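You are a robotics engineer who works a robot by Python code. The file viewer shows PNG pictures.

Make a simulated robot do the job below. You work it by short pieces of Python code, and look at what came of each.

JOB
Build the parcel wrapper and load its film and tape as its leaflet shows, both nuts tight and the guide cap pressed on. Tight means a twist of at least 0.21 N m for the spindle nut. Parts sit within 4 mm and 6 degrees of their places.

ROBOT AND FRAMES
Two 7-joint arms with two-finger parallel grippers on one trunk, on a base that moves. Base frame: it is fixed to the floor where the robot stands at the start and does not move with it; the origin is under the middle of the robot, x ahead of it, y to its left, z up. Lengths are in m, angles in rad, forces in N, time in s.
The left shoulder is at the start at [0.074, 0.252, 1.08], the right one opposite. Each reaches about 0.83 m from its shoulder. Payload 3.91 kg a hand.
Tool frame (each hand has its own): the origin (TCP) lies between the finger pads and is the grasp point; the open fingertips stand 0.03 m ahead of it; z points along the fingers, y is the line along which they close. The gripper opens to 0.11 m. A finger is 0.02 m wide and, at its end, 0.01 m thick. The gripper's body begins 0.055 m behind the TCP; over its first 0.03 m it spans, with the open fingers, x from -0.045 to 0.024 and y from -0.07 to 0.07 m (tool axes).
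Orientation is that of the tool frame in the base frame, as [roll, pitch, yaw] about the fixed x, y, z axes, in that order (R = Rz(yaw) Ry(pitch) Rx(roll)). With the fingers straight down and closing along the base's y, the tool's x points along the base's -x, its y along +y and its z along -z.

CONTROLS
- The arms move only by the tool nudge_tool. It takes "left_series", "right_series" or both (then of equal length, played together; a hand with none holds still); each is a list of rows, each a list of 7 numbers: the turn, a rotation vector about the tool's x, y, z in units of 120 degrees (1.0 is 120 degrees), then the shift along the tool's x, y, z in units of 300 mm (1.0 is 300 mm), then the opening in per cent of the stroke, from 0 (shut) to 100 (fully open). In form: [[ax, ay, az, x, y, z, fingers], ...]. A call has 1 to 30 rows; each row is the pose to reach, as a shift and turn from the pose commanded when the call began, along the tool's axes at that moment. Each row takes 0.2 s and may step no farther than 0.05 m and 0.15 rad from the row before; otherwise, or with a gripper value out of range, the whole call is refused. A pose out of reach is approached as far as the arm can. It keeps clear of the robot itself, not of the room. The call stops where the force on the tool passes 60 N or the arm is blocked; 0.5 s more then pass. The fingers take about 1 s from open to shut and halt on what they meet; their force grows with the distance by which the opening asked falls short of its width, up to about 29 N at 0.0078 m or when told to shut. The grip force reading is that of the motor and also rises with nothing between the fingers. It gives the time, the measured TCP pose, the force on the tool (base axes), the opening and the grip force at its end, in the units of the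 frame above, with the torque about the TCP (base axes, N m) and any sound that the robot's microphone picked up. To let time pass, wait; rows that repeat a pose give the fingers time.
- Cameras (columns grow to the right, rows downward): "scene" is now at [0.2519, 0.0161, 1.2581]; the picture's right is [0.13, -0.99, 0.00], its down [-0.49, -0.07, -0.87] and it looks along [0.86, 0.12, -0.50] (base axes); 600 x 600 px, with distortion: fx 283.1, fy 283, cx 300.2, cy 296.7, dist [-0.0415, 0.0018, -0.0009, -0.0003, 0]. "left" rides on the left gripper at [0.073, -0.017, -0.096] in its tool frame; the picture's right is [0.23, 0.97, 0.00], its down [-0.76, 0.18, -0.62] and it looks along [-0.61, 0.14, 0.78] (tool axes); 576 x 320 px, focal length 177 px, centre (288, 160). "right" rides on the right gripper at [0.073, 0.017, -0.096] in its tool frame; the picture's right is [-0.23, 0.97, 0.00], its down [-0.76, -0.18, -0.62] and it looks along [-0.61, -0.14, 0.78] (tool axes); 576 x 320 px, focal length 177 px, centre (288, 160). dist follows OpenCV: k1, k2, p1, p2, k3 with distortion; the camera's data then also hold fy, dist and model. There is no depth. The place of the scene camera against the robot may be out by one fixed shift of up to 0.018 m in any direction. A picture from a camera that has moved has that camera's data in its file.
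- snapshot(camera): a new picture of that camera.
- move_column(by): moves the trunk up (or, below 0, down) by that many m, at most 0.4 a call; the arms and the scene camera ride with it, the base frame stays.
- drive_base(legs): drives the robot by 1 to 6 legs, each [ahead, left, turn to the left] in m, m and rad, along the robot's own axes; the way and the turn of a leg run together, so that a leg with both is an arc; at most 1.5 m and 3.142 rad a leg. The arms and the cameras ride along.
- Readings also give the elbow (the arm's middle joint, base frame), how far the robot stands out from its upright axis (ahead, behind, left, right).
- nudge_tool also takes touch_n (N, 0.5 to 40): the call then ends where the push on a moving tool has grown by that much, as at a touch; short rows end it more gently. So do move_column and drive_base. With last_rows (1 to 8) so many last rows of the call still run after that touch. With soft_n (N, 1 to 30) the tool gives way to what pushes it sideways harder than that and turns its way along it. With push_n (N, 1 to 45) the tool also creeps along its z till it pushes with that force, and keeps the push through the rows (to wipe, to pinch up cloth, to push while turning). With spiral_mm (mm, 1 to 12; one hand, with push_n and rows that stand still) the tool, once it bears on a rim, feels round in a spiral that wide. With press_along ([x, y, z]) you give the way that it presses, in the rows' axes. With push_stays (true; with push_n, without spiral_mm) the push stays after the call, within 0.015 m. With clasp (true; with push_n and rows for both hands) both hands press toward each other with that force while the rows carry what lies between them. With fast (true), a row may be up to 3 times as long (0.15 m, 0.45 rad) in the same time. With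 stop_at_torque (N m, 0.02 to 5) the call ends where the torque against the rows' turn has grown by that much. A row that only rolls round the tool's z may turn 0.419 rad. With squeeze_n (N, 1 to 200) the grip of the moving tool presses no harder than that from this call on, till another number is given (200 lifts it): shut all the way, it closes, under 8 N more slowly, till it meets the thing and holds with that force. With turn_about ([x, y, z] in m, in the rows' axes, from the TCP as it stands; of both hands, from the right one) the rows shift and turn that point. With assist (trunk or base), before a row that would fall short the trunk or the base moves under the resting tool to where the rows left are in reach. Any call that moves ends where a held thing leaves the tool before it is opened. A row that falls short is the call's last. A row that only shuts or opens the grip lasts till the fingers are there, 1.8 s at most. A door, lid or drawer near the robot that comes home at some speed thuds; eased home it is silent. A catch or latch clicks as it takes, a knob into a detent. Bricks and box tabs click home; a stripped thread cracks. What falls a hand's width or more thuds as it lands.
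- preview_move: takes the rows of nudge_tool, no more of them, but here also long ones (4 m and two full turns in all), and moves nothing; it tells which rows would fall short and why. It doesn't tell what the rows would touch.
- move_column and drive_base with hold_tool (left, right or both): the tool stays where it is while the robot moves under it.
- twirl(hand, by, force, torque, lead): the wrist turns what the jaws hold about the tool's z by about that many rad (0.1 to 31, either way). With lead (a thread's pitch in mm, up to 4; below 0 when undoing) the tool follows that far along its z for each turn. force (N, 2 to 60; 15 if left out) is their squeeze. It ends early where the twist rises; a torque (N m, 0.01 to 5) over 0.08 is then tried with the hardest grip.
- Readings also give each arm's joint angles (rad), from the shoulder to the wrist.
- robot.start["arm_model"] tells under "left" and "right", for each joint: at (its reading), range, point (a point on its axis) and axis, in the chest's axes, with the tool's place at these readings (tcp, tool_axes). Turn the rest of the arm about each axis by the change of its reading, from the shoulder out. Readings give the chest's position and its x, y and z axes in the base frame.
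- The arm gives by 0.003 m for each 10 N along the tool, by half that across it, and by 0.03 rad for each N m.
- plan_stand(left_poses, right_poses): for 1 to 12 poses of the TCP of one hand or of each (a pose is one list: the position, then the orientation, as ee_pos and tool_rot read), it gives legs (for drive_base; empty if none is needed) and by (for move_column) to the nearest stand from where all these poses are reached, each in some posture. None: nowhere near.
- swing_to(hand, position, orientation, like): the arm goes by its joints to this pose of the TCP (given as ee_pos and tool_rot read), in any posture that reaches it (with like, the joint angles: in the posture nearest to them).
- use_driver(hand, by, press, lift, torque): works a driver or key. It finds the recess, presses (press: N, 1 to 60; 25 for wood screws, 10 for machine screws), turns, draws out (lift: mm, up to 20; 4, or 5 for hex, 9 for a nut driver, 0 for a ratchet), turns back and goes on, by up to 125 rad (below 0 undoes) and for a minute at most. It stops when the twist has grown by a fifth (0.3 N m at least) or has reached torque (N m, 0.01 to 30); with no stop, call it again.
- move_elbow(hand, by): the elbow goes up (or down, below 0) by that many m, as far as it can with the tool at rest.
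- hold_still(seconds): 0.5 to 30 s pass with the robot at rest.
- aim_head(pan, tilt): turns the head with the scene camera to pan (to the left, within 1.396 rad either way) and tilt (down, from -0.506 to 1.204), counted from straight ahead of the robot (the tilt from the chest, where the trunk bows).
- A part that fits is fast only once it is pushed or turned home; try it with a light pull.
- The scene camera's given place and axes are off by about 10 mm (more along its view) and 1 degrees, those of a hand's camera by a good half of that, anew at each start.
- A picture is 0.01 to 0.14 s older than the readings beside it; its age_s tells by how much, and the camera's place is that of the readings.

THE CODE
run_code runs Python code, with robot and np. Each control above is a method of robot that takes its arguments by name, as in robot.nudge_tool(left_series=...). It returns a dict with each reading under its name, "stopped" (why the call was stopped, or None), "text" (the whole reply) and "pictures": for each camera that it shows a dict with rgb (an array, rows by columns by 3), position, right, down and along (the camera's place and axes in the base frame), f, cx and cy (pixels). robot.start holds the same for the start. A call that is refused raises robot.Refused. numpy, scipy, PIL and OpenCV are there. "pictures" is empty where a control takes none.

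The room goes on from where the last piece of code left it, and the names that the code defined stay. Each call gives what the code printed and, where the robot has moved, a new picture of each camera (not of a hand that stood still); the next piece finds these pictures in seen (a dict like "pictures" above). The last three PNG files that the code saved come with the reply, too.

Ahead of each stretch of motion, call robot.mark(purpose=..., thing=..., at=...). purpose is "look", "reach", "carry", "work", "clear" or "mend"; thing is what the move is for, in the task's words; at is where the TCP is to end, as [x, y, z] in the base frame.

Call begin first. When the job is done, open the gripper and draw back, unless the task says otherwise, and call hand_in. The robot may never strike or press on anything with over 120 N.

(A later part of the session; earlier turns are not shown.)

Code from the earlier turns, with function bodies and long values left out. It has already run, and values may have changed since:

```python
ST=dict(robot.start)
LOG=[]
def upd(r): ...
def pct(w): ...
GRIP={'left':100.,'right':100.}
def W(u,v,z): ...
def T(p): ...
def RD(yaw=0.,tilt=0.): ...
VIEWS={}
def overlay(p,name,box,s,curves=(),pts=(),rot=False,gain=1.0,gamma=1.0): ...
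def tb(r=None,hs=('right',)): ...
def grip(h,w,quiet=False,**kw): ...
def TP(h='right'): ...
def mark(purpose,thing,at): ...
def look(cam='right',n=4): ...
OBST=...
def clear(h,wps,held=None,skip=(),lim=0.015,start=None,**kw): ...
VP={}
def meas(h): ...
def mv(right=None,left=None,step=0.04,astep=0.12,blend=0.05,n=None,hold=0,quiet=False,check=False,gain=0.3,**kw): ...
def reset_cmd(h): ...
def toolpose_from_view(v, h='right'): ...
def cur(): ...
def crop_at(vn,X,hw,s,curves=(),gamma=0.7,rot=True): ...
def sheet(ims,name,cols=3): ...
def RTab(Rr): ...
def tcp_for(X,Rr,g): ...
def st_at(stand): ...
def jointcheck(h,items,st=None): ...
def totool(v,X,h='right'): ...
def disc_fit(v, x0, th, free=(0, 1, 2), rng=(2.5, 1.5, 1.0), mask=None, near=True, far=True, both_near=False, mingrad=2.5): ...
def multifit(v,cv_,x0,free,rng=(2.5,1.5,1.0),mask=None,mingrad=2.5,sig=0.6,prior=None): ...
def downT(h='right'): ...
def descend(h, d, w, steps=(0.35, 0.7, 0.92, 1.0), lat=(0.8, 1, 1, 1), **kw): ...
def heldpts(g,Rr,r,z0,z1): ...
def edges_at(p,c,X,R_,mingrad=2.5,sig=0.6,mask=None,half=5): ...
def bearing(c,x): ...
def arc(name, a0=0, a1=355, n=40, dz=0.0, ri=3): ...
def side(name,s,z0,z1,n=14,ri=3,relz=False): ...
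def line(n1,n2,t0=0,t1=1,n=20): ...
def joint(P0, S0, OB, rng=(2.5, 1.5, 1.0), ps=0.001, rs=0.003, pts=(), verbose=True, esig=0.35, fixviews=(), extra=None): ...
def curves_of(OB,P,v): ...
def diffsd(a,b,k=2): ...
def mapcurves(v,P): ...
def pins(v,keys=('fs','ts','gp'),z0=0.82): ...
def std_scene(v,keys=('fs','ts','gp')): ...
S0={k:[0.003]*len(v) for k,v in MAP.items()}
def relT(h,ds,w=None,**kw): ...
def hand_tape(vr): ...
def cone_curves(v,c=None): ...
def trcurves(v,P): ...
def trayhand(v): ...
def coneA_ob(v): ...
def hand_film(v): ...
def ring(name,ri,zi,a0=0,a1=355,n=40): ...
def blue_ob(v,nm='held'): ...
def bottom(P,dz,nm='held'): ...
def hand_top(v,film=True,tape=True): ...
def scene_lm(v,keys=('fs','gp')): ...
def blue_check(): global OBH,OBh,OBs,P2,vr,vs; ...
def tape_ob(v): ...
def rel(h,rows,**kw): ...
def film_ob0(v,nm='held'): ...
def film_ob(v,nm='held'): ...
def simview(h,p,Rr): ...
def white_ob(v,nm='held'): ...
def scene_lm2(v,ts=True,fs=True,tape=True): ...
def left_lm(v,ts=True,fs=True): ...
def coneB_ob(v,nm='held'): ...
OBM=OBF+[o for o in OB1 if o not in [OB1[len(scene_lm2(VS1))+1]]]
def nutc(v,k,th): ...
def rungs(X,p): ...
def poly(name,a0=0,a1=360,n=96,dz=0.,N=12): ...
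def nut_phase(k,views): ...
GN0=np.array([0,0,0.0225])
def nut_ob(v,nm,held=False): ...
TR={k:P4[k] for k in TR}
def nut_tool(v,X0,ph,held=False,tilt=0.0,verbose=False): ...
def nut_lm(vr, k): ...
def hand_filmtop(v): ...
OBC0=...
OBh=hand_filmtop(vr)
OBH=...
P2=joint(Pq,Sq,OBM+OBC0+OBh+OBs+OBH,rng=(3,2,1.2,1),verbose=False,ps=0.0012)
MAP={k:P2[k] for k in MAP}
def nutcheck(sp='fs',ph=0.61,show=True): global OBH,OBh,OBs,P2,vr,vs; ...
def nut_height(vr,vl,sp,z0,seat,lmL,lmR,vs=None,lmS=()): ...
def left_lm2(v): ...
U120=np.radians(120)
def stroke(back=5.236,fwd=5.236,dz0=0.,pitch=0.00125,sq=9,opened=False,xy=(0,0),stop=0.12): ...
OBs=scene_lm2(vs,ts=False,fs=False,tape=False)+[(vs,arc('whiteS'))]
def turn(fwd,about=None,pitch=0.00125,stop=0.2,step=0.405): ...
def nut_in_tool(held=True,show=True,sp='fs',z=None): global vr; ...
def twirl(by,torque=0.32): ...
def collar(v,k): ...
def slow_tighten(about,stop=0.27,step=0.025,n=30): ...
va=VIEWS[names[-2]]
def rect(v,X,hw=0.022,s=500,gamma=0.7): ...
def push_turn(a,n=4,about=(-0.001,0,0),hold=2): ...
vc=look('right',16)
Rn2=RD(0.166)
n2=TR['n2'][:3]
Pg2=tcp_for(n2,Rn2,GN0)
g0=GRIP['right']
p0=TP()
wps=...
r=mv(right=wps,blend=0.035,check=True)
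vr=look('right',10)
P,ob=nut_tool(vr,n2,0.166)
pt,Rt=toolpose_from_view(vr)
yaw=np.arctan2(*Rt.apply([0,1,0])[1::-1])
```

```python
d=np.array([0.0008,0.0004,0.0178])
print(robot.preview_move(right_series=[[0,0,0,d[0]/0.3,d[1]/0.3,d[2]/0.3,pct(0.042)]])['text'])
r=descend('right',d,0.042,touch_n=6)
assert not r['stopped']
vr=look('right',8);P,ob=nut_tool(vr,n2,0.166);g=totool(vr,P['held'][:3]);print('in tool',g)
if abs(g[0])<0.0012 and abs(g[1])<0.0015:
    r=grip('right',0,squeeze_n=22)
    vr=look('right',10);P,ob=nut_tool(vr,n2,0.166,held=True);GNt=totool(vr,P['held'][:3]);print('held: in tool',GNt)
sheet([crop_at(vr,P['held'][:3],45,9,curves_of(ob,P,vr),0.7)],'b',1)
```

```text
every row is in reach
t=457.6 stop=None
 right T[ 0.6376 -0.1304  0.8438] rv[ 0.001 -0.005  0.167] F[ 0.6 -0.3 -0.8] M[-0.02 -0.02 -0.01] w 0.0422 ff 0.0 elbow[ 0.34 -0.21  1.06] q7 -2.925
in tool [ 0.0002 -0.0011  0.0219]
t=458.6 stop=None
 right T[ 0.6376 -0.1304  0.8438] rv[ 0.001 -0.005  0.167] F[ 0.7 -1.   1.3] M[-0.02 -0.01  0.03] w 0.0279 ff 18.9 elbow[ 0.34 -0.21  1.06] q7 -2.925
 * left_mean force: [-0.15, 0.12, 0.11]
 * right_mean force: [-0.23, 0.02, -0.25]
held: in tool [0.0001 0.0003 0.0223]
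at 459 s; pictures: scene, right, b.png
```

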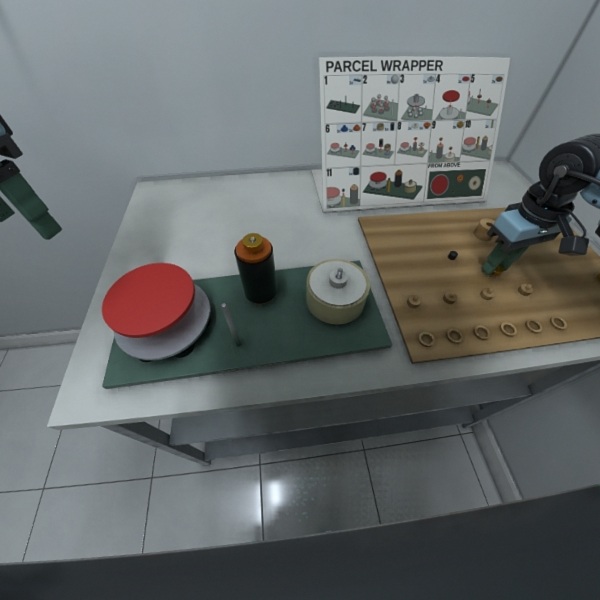

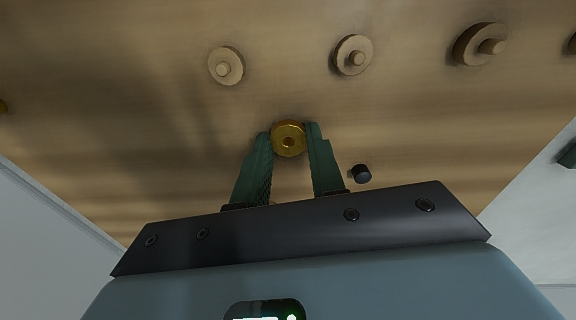

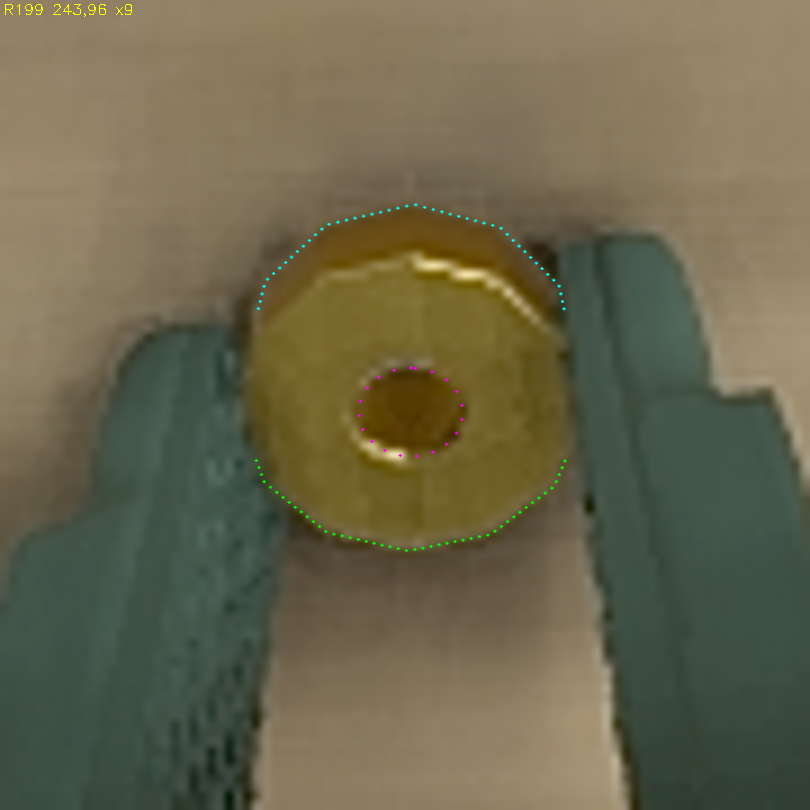

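```python
OBST.pop('n2',None)
GNc=np.array([GNt[0],GNt[1],GNt[2]+0.015])
ts=np.array(MAP['ts'][:3]);print(ts)
Ph=tcp_for((ts[0],ts[1],0.9025+0.008),Rn2,GNc);p0=TP()
wps=[((p0[0],p0[1]+0.005,0.905),None,None),((0.61,0.09,0.972),None,None),((Ph[0],Ph[1],0.968),Rn2,None),(tuple(Ph),Rn2,None)]
clear('right',wps,held=heldpts(GNc,Rn2,0.0155,0,0.015),lim=0.02,blend=0.04)
mark('carry','tape spindle nut',tuple(Ph-[0,0,0.018]))
r=mv(right=wps,blend=0.04,check=True)
vr=look('right',10);vs=look('scene',8);vl=look('left',10)
sheet([crop_at(vs,ts,35,8,mapcurves() if False else (),0.6),crop_at(vr,ts,56,5,(),0.6),crop_at(vl,ts,35,8,(),0.6)],'b',3)
```

```text
[0.5927 0.2036 0.9015]
clearance {'tapesp': (0.0085, 'held', array([0.593, 0.203, 0.948])), 'table': (0.0104, 'held', array([ 0.638, -0.13 ,  0.851]))}
t=461.4 stop=None
 right T[0.5925 0.2039 0.947 ] rv[-0.001  0.001  0.166] F[ 0.7 -0.7 -1.4] M[ 0.02 -0.01  0.  ] w 0.0279 ff 19.6 elbow[ 0.47 -0.08  1.1 ] q7 -2.046
at 461 s; pictures: scene, right, b.png
```

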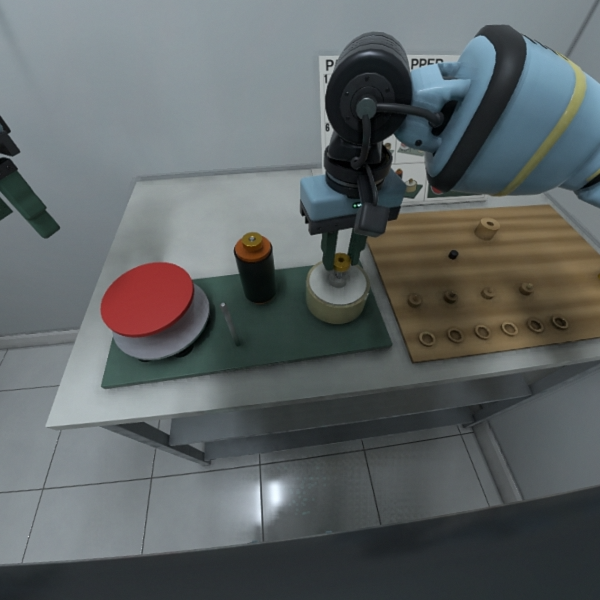

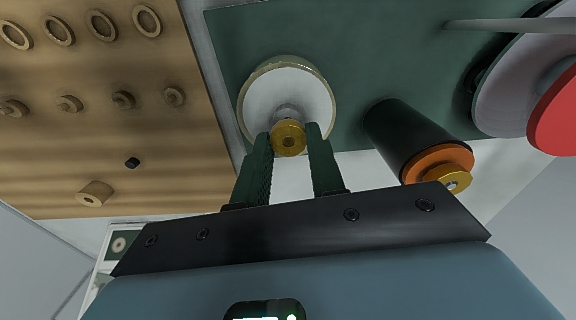

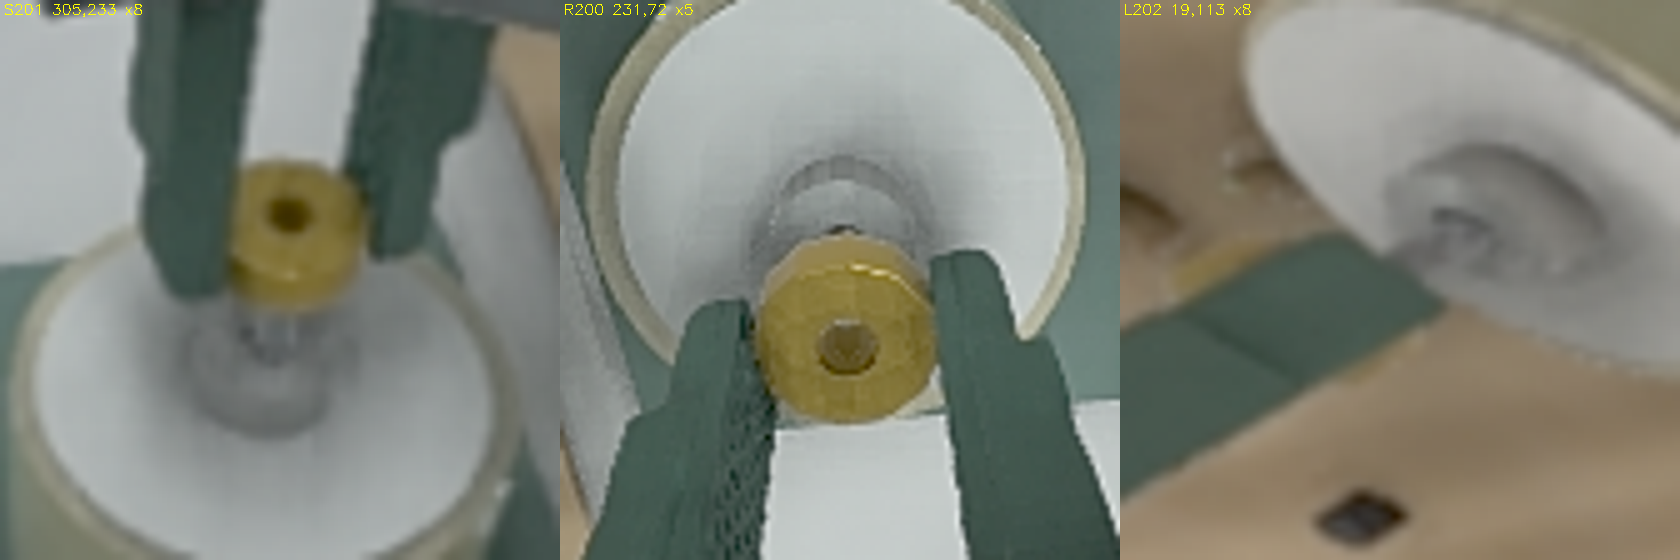

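```python
def nutcheck2(ph=0.166):
    global P2,OBh,OBs,OBH
    pt,Rt=toolpose_from_view(vr);Xh=pt+Rt.apply(GNt)
    OBh=[(vr,arc('whiteS',-125,115)),(vr,line('BL','BR',0.72,0.98)),(vr,line('BR','FR',0.3,0.97)),(vr,side('filmS',1,0.83,0.915)),(vr,side('filmS',-1,0.83,0.915))]+[(vr,side('gp',s,0.82,0.88)) for s in(-1,1)]+[(vr,arc('hubW',-60,60))]
    OBs=scene_lm2(vs,ts=False,fs=False,tape=False)+[(vs,arc('whiteS',-130,130)),(vs,arc('coneS',-60,60,dz=-0.006)),(vs,side('filmS',1,0.83,0.915)),(vs,side('filmS',-1,0.83,0.915))]+[(vs,side('ts',s,0.889,0.895,6)) for s in(-1,1)]
    OBH=nut_ob(vr,'held',True)+[(vs,poly('held',130,220,24)),(vs,poly('held',-40,70,24,dz=-0.0095)),(vs,arc('held',ri=4,n=20))]
    Pq=dict(MAP,hubW=np.array([*MAP['whiteS'][:2],0.888,0.0137]),held=np.array(list(Xh)+[0.0145,0.0045]),held_p=np.array([ph/10]),held_t=np.zeros(2));Sq=dict(S0,hubW=[.0003,.0003,.0005,.0002],held=[.002]*3+[0.0001,0],held_p=[0.003],held_t=[.01,.01])
    P2=joint(Pq,Sq,OBM+OBC0+OBh+OBs+OBH,rng=(3,2,1.2,1),verbose=False,ps=0.0012);Xb=bottom(P2,-0.015)
    print(VP[vr['name']]*1000,'spindle-held',(P2['ts'][:3]-Xb).round(4),diffsd('ts','held'),'white-held',(P2['whiteS'][:3]-Xb).round(4),totool(vr,Xb),P2['held_t'],'meas',T(meas('right')[0]),'ts in tool',totool(vr,P2['ts'][:3]))
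    sheet([crop_at(vs,P2['ts'][:3],35,10,curves_of(OBs+OBH,P2,vs),0.6),crop_at(vr,P2['ts'][:3],70,5,curves_of(OBh+OBH,P2,vr),0.6)],'b',2)
    overlay(vr,'c',(0,0,576,320),3,curves_of(OBh+OBH,P2,vr),gamma=0.7)
nutcheck2()
```

```text
[-0.4973  0.6518 -0.6177 -1.2724  1.037   2.6024] spindle-held [ 0.0017 -0.0019 -0.0068] [0.49 0.23] white-held [ 0.0017 -0.0012 -0.0352] [0.0006 0.0003 0.0367] [0.0008 0.0075] meas [0.5915 0.2054 0.9452] ts in tool [-0.0008 -0.0019  0.0435]
at 461 s; pictures: b.png, c.png
```

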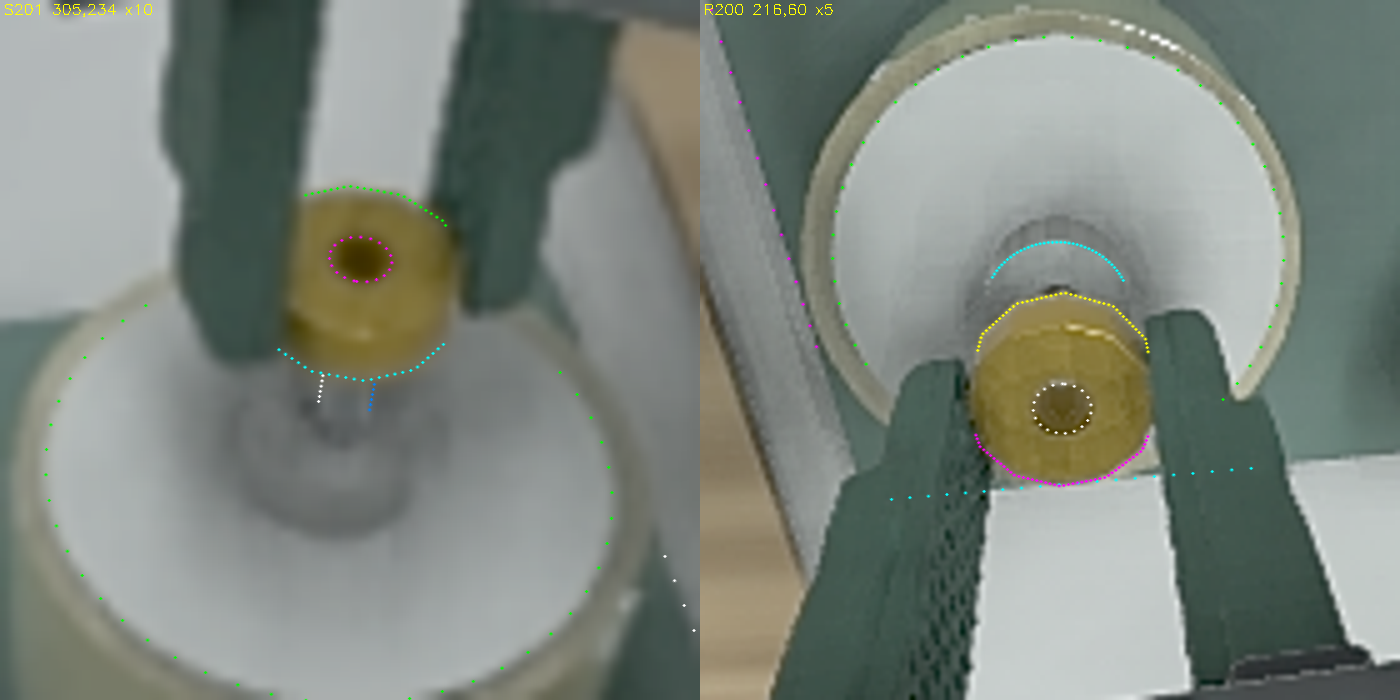

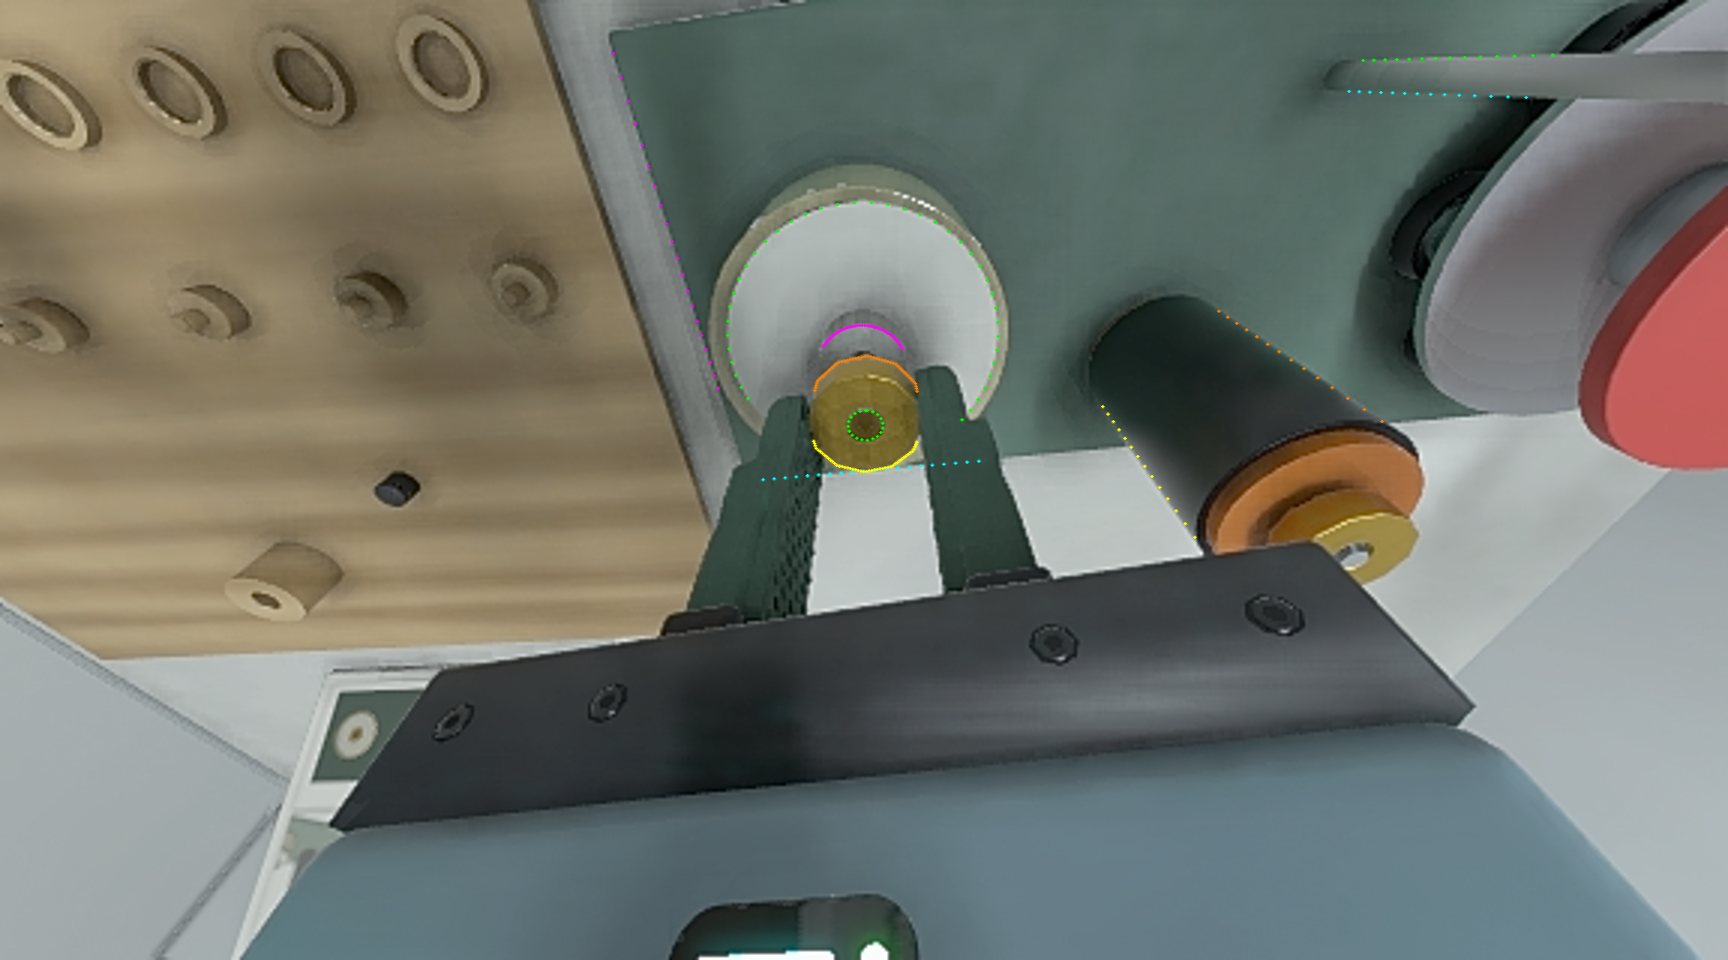

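```python
overlay(vs,'c',(90,215,410,400),5,curves_of(OBs+OBH,P2,vs),gamma=0.7)
print({k:(np.array(P2[k])-np.array(MAP[k])).round(4) for k in ('BL','BR','FL','FR','ts','gp','whiteS')});print(VP[vs['name']]*1000)
```

```text
{'BL': array([ 0.0004,  0.0001, -0.0001]), 'BR': array([0.0005, 0.    , 0.0001]), 'FL': array([-0.    ,  0.    ,  0.0001]), 'FR': array([ 0.    , -0.0001,  0.    ]), 'ts': array([0.0003, 0.    , 0.    , 0.    ]), 'gp': array([ 0.0003,  0.    ,  0.    , -0.    ]), 'whiteS': array([ 0.0004, -0.0001,  0.0001, -0.    ])}
[ 0.0911  0.065   0.0176 -0.6217 -1.1345  0.8681]
at 461 s; pictures: c.png
```

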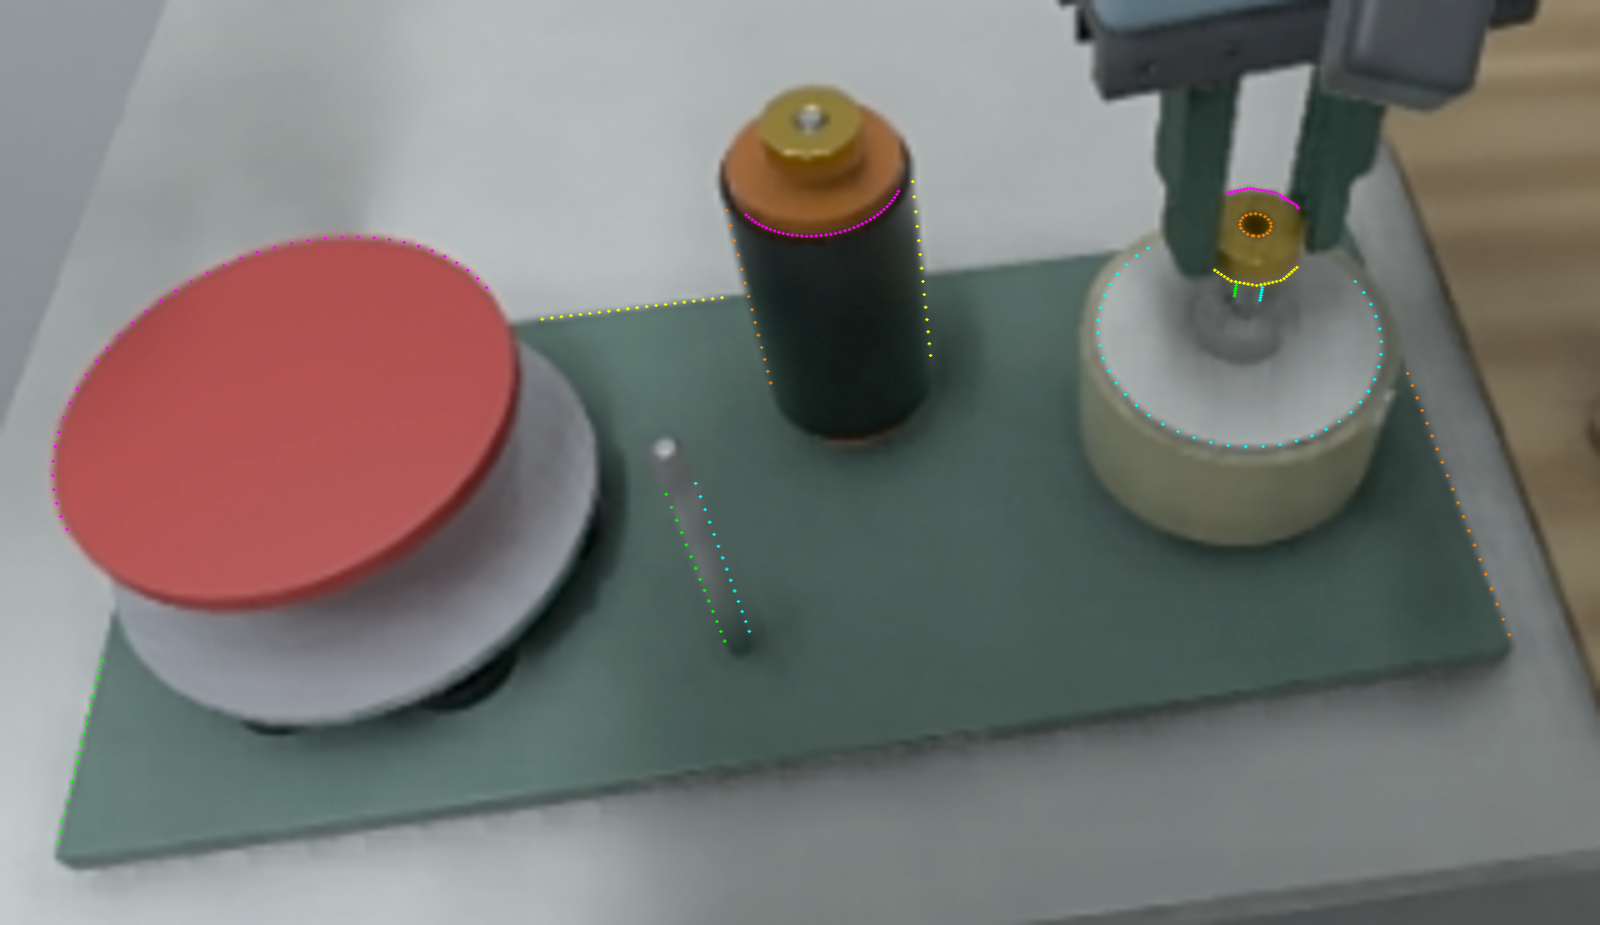

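```python
print(ST['time_s'],TP(),T(meas('right')[0]))
r=relT('right',[(0.0009,-0.0008,-0.002),(0.0009,-0.0008,-0.004)],touch_n=3)
vr=look('right',10);vs=look('scene',8)
nutcheck2()
```

```text
461.4 [0.5925 0.2039 0.947 ] [0.5915 0.2054 0.9452]
t=462.2 stop=None
 right T[0.5935 0.2032 0.943 ] rv[-0.001  0.002  0.166] F[0.2 1.1 0.3] M[0.03 0.02 0.01] w 0.0279 ff 19.2 elbow[ 0.47 -0.08  1.1 ] q7 -2.056
[ 0.095  -0.2694 -1.1752 -3.5801  1.7514  2.0931] spindle-held [-0.0003 -0.     -0.0053] [0.49 0.23] white-held [-0.0003  0.0007 -0.0335] [0.0006 0.0004 0.0368] [-0.0018  0.0052] meas [0.5938 0.2036 0.9431] ts in tool [0.0009 0.0004 0.0421]
at 462 s; pictures: scene, b.png, c.png
```

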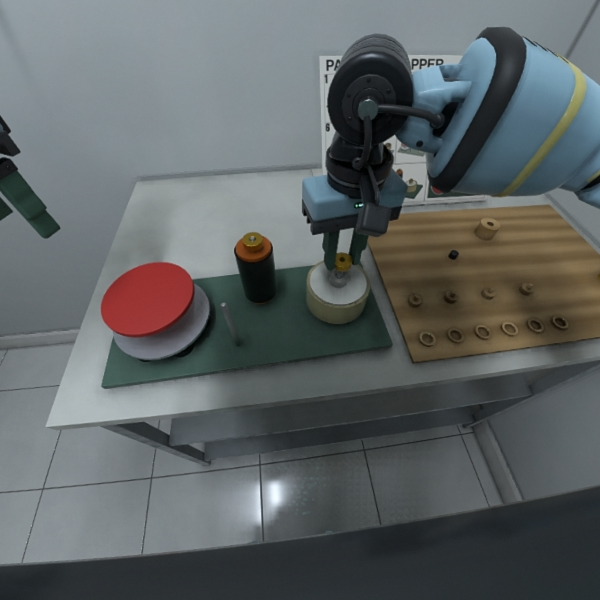

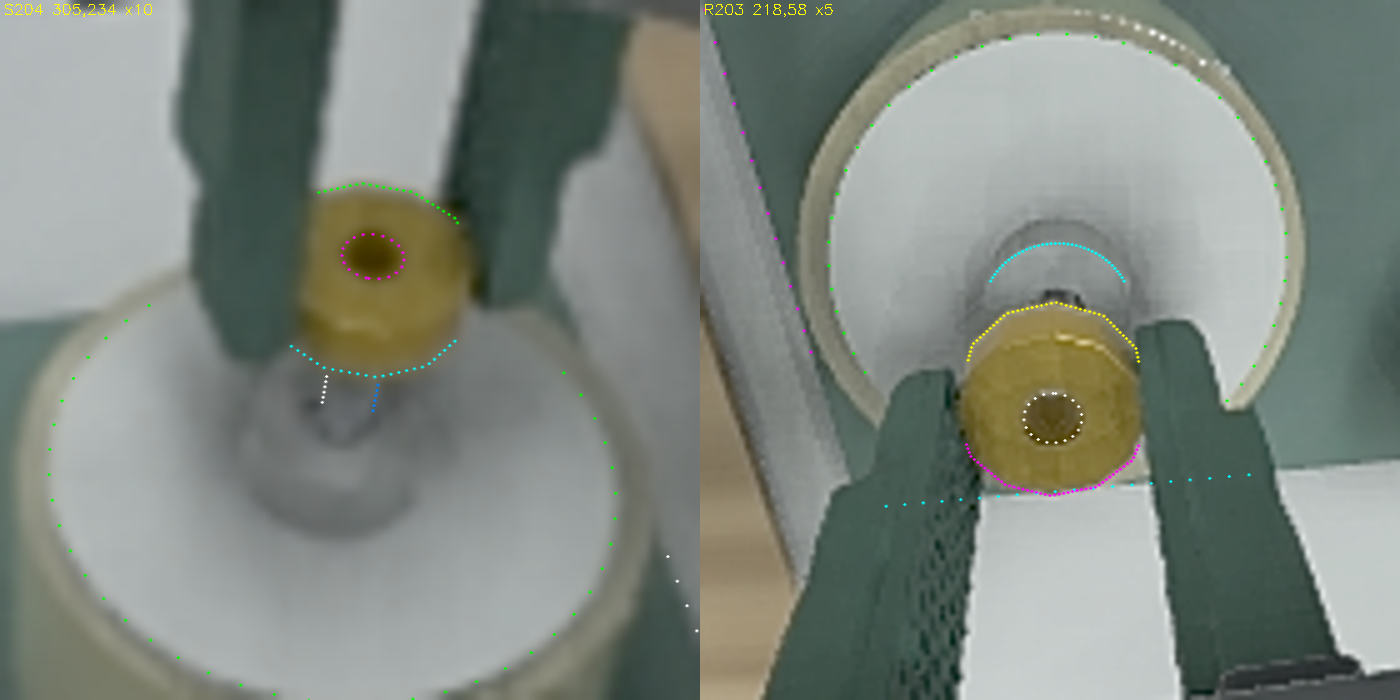

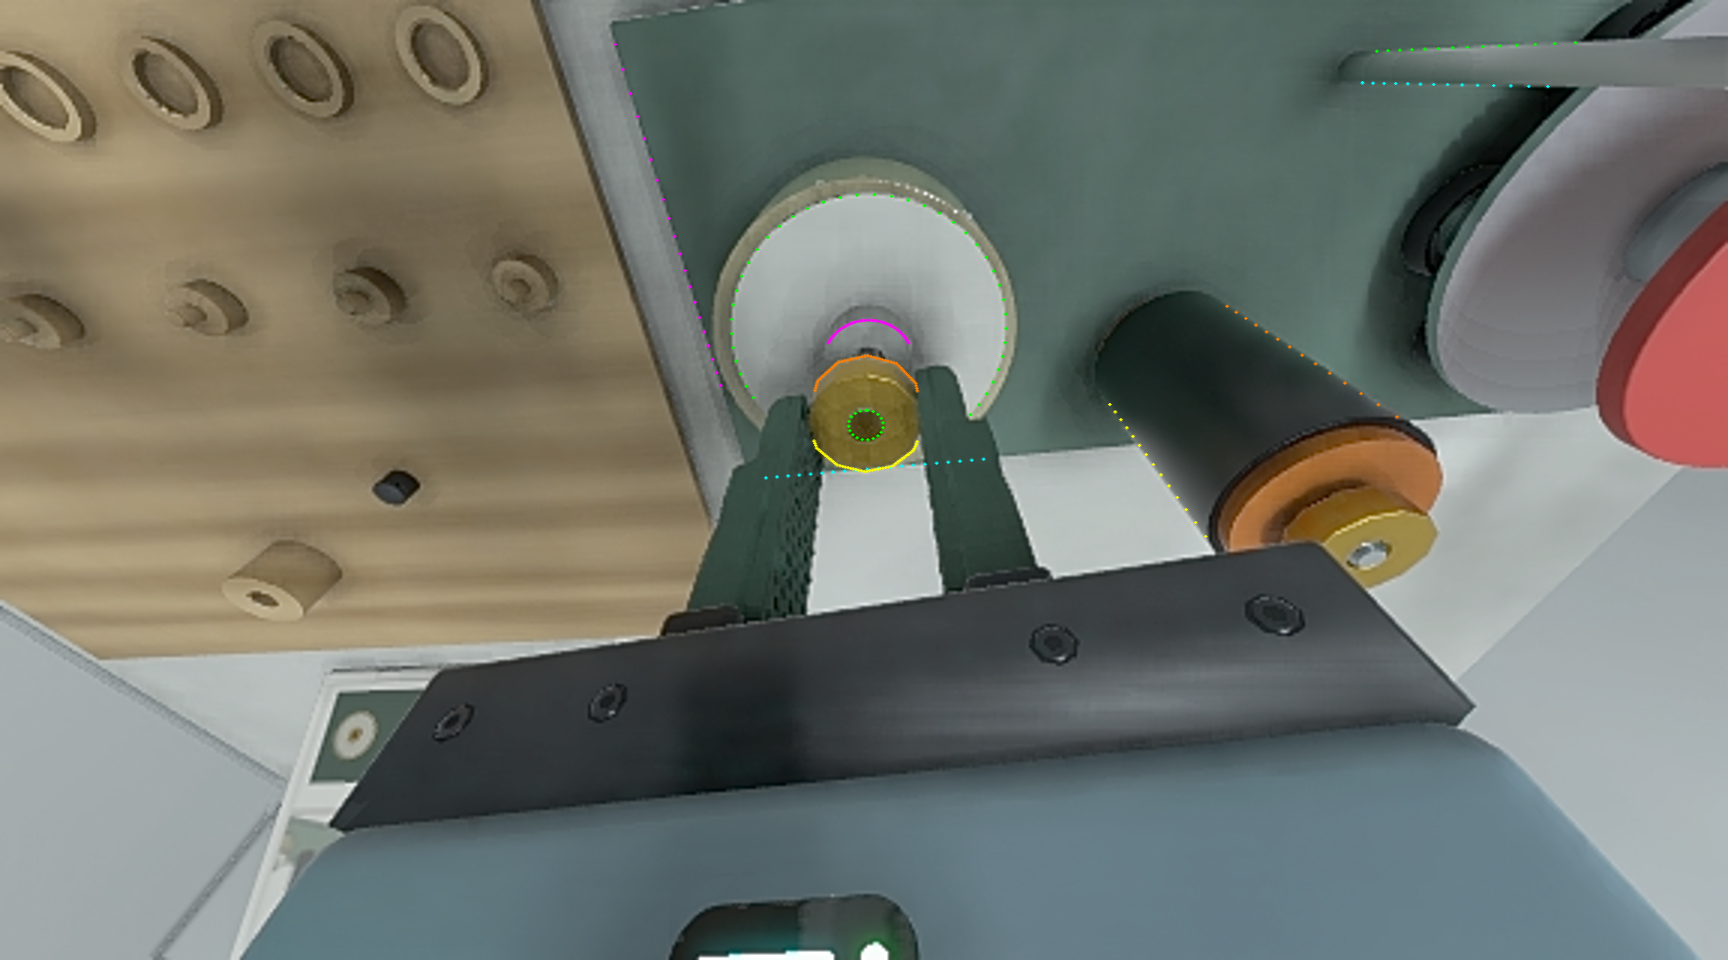

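```python
z0=meas('right')[0][2]
r=relT('right',[(-0.0001,0.0002,-0.002*k) for k in range(1,10)],touch_n=3)
print('sank',z0-meas('right')[0][2],T(meas('right')[0]))
vr=look('right',10);vs=look('scene',8)
sheet([crop_at(vs,P2['ts'][:3],35,10,(),0.6),crop_at(vr,P2['ts'][:3],50,7,(),0.6)],'b',2)
```

```text
t=464.7 stop=stopped in row 9 (right hand): the force on the tool changed by as much as was asked; the commanded pose now lies on the row's line, as far along as the tool got
 right T[0.5927 0.2031 0.9285] rv[-0.001  0.006  0.165] F[-0.3  0.9  0.7] M[0.   0.01 0.01] w 0.0272 ff 17.9 elbow[ 0.47 -0.08  1.09] q7 -2.056
sank 0.014600000000000057 [0.5927 0.2031 0.9285]
at 465 s; pictures: scene, right, b.png
```

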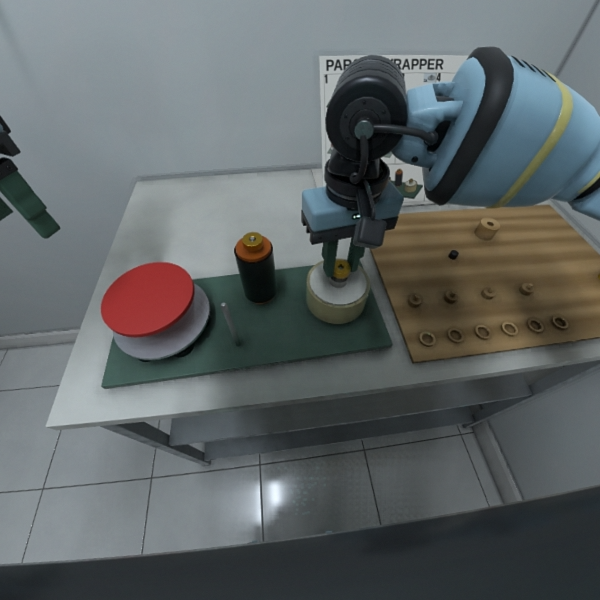

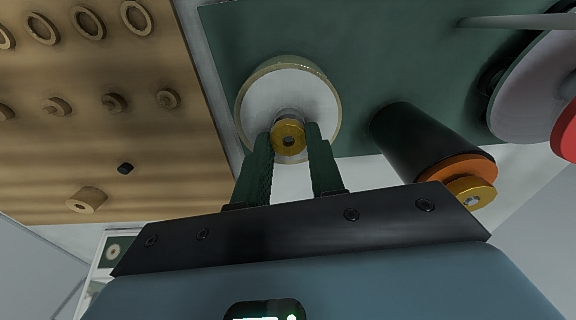

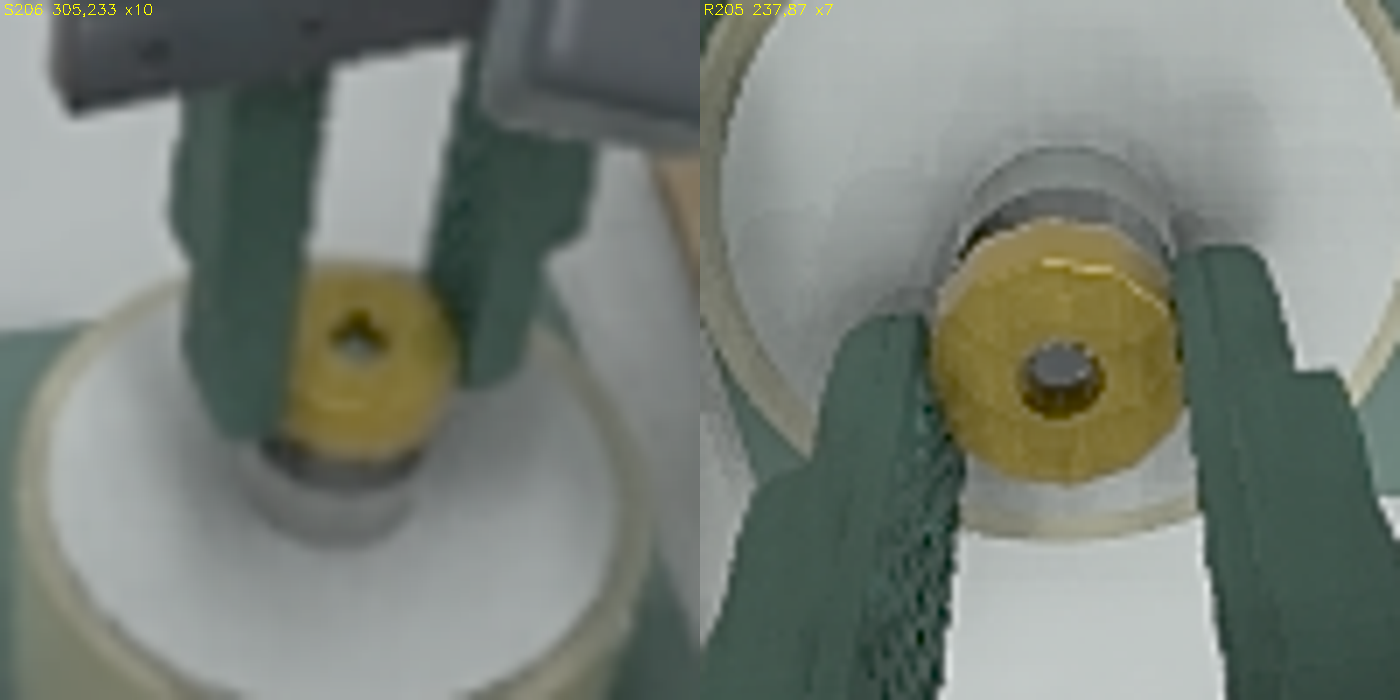

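```python
mark('work','tape spindle nut',(0.5927,0.2031,0.924))
z0=meas('right')[0][2];fwd=4.7;n=12
rows=[[0,0,fwd*k/n/U120,0,0,0,0] for k in range(1,n+1)]
print(robot.preview_move(right_series=rows)['text'])
r=upd(robot.nudge_tool(right_series=rows,push_n=4,stop_at_torque=0.2));GRIP['right']=0;reset_cmd('right');tb(r)
print('sank',z0-meas('right')[0][2])
g=nut_in_tool(held=True,sp='ts')
```

```text
every row is in reach
t=468.2 stop=None
 right T[0.5916 0.2045 0.9283] rv[0.009 0.008 1.748] F[-6.2 -1.6  5. ] M[0.   0.24 0.03] w 0.0272 ff 17.5 elbow[ 0.47 -0.07  1.06] q7 2.646
sank 0.00019999999999997797
nut in tool [0.0005 0.0003 0.0219] phase 3.1 nut [0.5919 0.2036 0.9064] TCP [0.5924 0.2041 0.9283] axis [-0.01    0.0025 -0.9999]
at 468 s; pictures: scene, right, b.png
```

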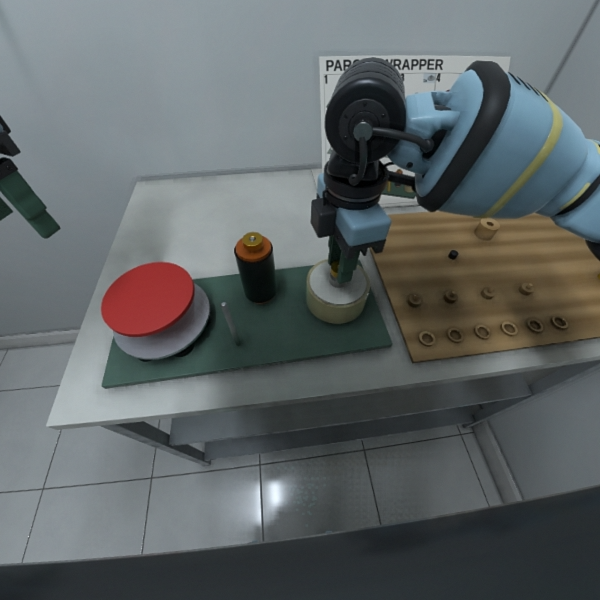

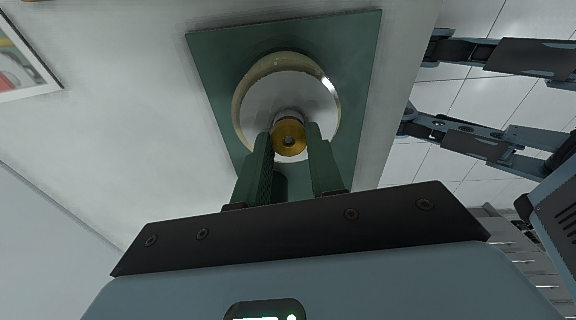

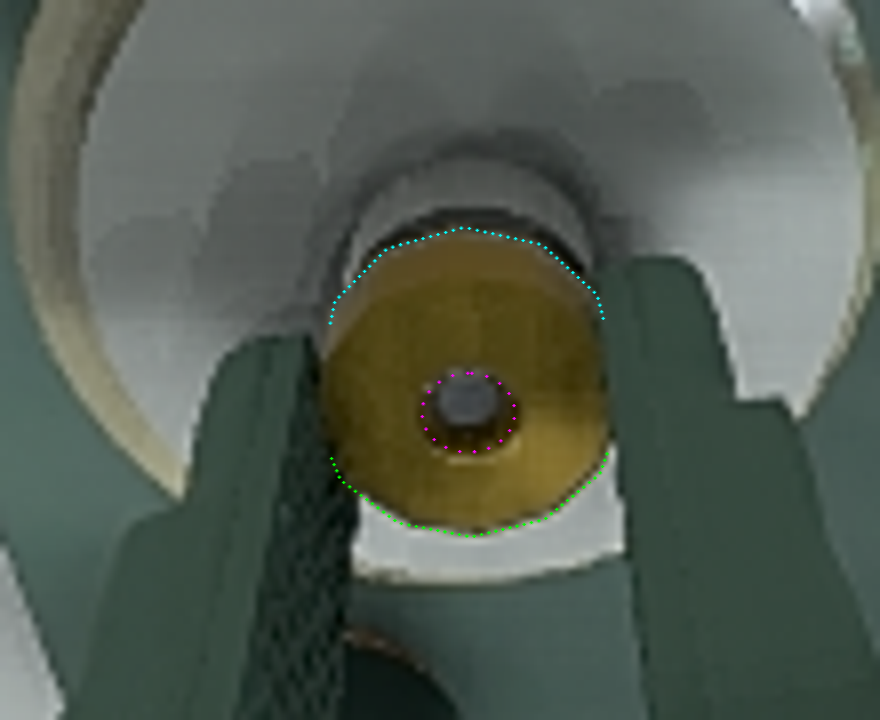

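```python
for l in LOG:
    if 300<l['time_s']<380 or l['time_s']>460: print(l['time_s'],T(l['right_ee_pos']).round(4),'F',T(l['right_ft_force']).round(1),'M',T(l['right_moment']).round(2),'w',l['right_width'],'q7',l['right_joint angles'][-1])
print(r['text'][-600:])
vprev=VIEWS['R205'];vl=look('left',12);vs=look('scene',10);vr=look('right',12)
X=np.array([0.5925,0.2036,0.905])
sheet([crop_at(vprev,X,30,10,(),0.6),crop_at(vr,X,30,10,(),0.6),crop_at(vl,X,30,10,(),0.6),crop_at(vs,X,30,10,(),0.6)],'b',2)
```

```text
301.0 [0.6267 0.3314 0.9858] F [-0.5  1.  -0.4] M [-0.05  0.01 -0.01] w 0.0284 q7 -2.496
301.8 [0.6267 0.3299 0.98  ] F [-1.  -0.2 -0.3] M [ 0.    0.04 -0.04] w 0.0284 q7 -2.494
303.8 [0.6256 0.3307 0.9717] F [-0.4  1.9  0.9] M [0.03 0.   0.03] w 0.0277 q7 -2.491
307.7 [0.6263 0.3295 0.9702] F [-3.  -0.2  1.9] M [-0.   -0.01  0.04] w 0.0273 q7 2.576
372.0 [0.6261 0.3298 0.9657] F [-0.1  0.7 -0.5] M [-0.02 -0.02  0.01] w 0.0423 q7 2.599
376.3 [0.6257 0.3287 0.9671] F [-0.6 -1.9 -0.2] M [-0.15 -0.01  0.03] w 0.0297 q7 -2.522
377.9 [0.6239 0.3304 0.9669] F [-0.2  0.5  0.6] M [ 0.02  0.03 -0.02] w 0.0282 q7 -0.852
461.4 [0.5915 0.2054 0.9452] F [ 0.7 -0.7 -1.4] M [ 0.02 -0.01  0.  ] w 0.0279 q7 -2.046
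462.2 [0.5938 0.2036 0.9431] F [0.2 1.1 0.3] M [0.03 0.02 0.01] w 0.0279 q7 -2.056
464.7 [0.5927 0.2031 0.9285] F [-0.3  0.9  0.7] M [0.   0.01 0.01] w 0.0272 q7 -2.056
468.2 [0.5916 0.2045 0.9283] F [-6.2 -1.6  5. ] M [0.   0.24 0.03] w 0.0272 q7 2.646
-1.121]
right_ft_force: [-5.5, -3.2, 5.0]
right_moment: [-0.06, 0.23, 0.03]
right_width: 0.0272
right_finger_force: 17.5
right_joint angles: [1.97, 0.513, -1.34, 1.789, -1.634, 1.758, 2.646]
right_elbow: [0.4728, 0.057, 1.0645]
right joints allow a turn about the tool's z of: [0.349, -5.585]
trunk travel left (down, up): [-0.359, 0.155]
robot x, y, heading: [0.0097, 0.3325, 0.265]
stands out: [0.561, 0.305, 0.558, 0.458]
chest position: [0.06, 0.3477, 1.1047]
chest axes: [[0.8349, 0.2266, -0.5016], [-0.2619, 0.9651, 0.0], [0.4841, 0.1313, 0.8651]]
head pan, tilt: [-0.08, 0.949]
stops so far: 2
at 468 s; pictures: b.png
```

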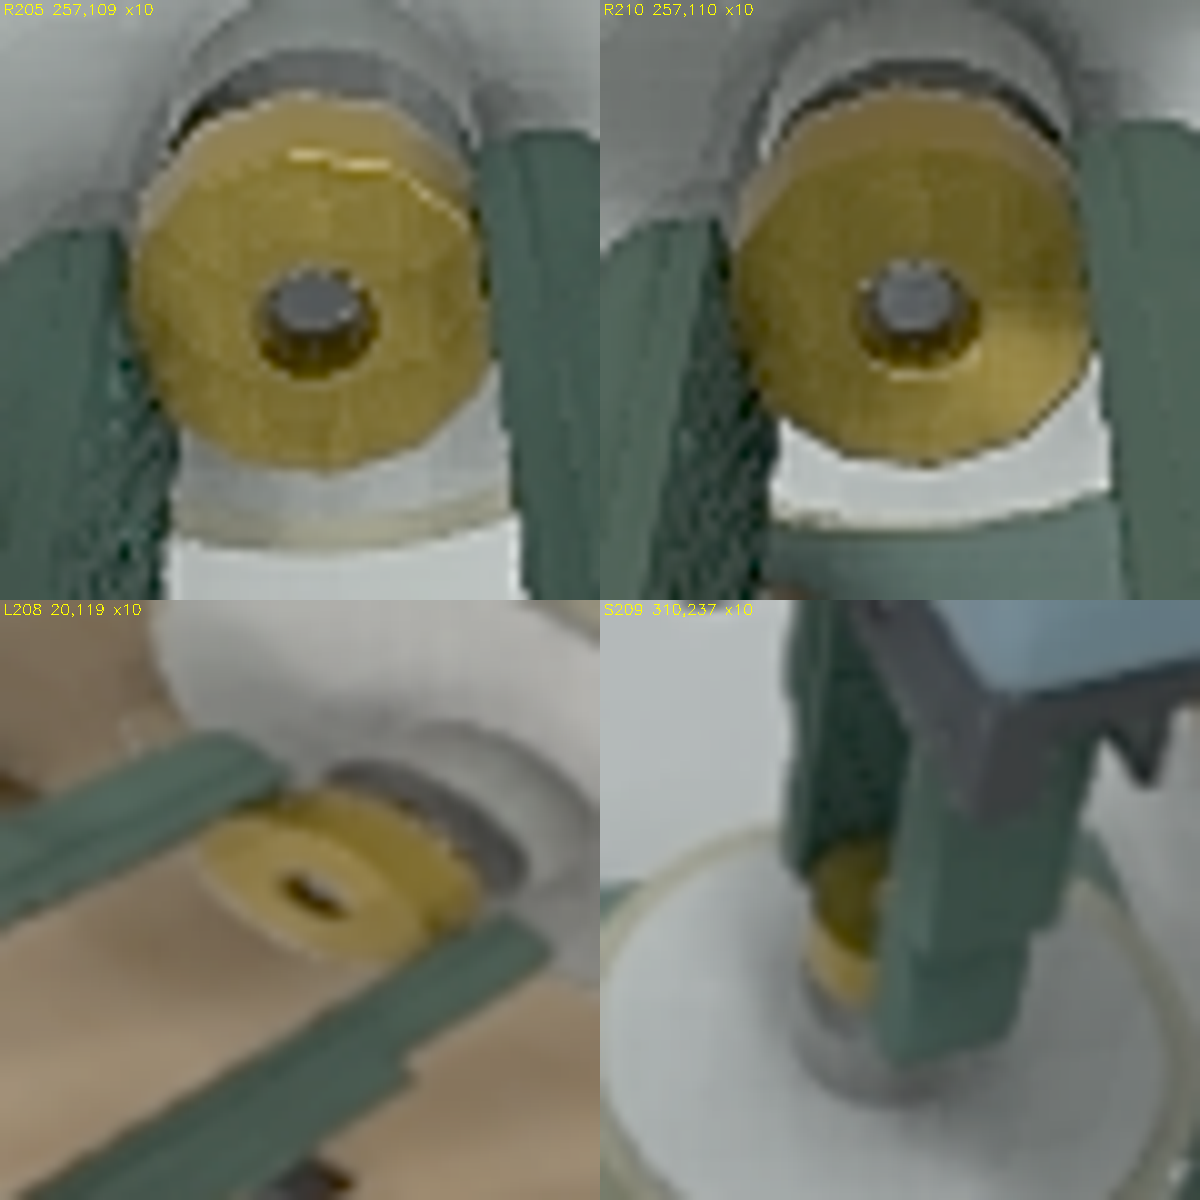

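```python
r=relT('right',[(-0.0008,-0.0002,0)],w=0)
z0=meas('right')[0][2]
r=upd(robot.twirl(hand='right',by=22,force=20,torque=0.3,lead=1.25));reset_cmd('right');GRIP['right']=pct(ST['right_width']);tb(r)
print('dz',round(meas('right')[0][2]-z0,4));print(r['text'][-500:])
g=nut_in_tool(held=False,sp='ts',z=0.903)
```

```text
t=468.5 stop=None
 right T[0.5912 0.2044 0.9283] rv[0.011 0.007 1.747] F[-3.9  1.8  4.5] M[-0.01  0.29  0.03] w 0.0272 ff 17.1 elbow[ 0.47 -0.07  1.06] q7 2.646
t=532.8 stop=None
 right T[0.5917 0.2019 0.9227] rv[ 0.016 -0.015  1.732] F[-0.7 -0.3 -0.2] M[ 0.04 -0.02 -0.01] w 0.0422 ff 0.0 elbow[ 0.46 -0.06  1.  ] q7 2.618
 * left_mean force: [-0.11, -0.01, 0.02]
 * right_mean force: [0.0, 0.44, 0.2]
 * fingers rolled: 18.85
 * strokes: 7
dz -0.0056
01]
right_width: 0.0422
right_finger_force: 0.0
right_joint angles: [1.738, 0.454, -1.051, 1.806, -1.813, 1.962, 2.618]
right_elbow: [0.4595, 0.0694, 0.9976]
trunk travel left (down, up): [-0.359, 0.156]
robot x, y, heading: [0.0097, 0.3325, 0.265]
stands out: [0.562, 0.304, 0.558, 0.448]
chest position: [0.0608, 0.3489, 1.1036]
chest axes: [[0.8341, 0.2263, -0.5031], [-0.2619, 0.9651, 0.0], [0.4855, 0.1317, 0.8643]]
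head pan, tilt: [-0.08, 0.949]
stops so far: 2
fingers rolled: 18.85
strokes: 7
nut in tool [-0.0007  0.0003  0.0201] phase 2.9 nut [0.5923 0.2039 0.9023] TCP [0.5927 0.2029 0.9224] axis [-0.0032  0.018  -0.9998]
at 533 s; pictures: scene, right, b.png
```

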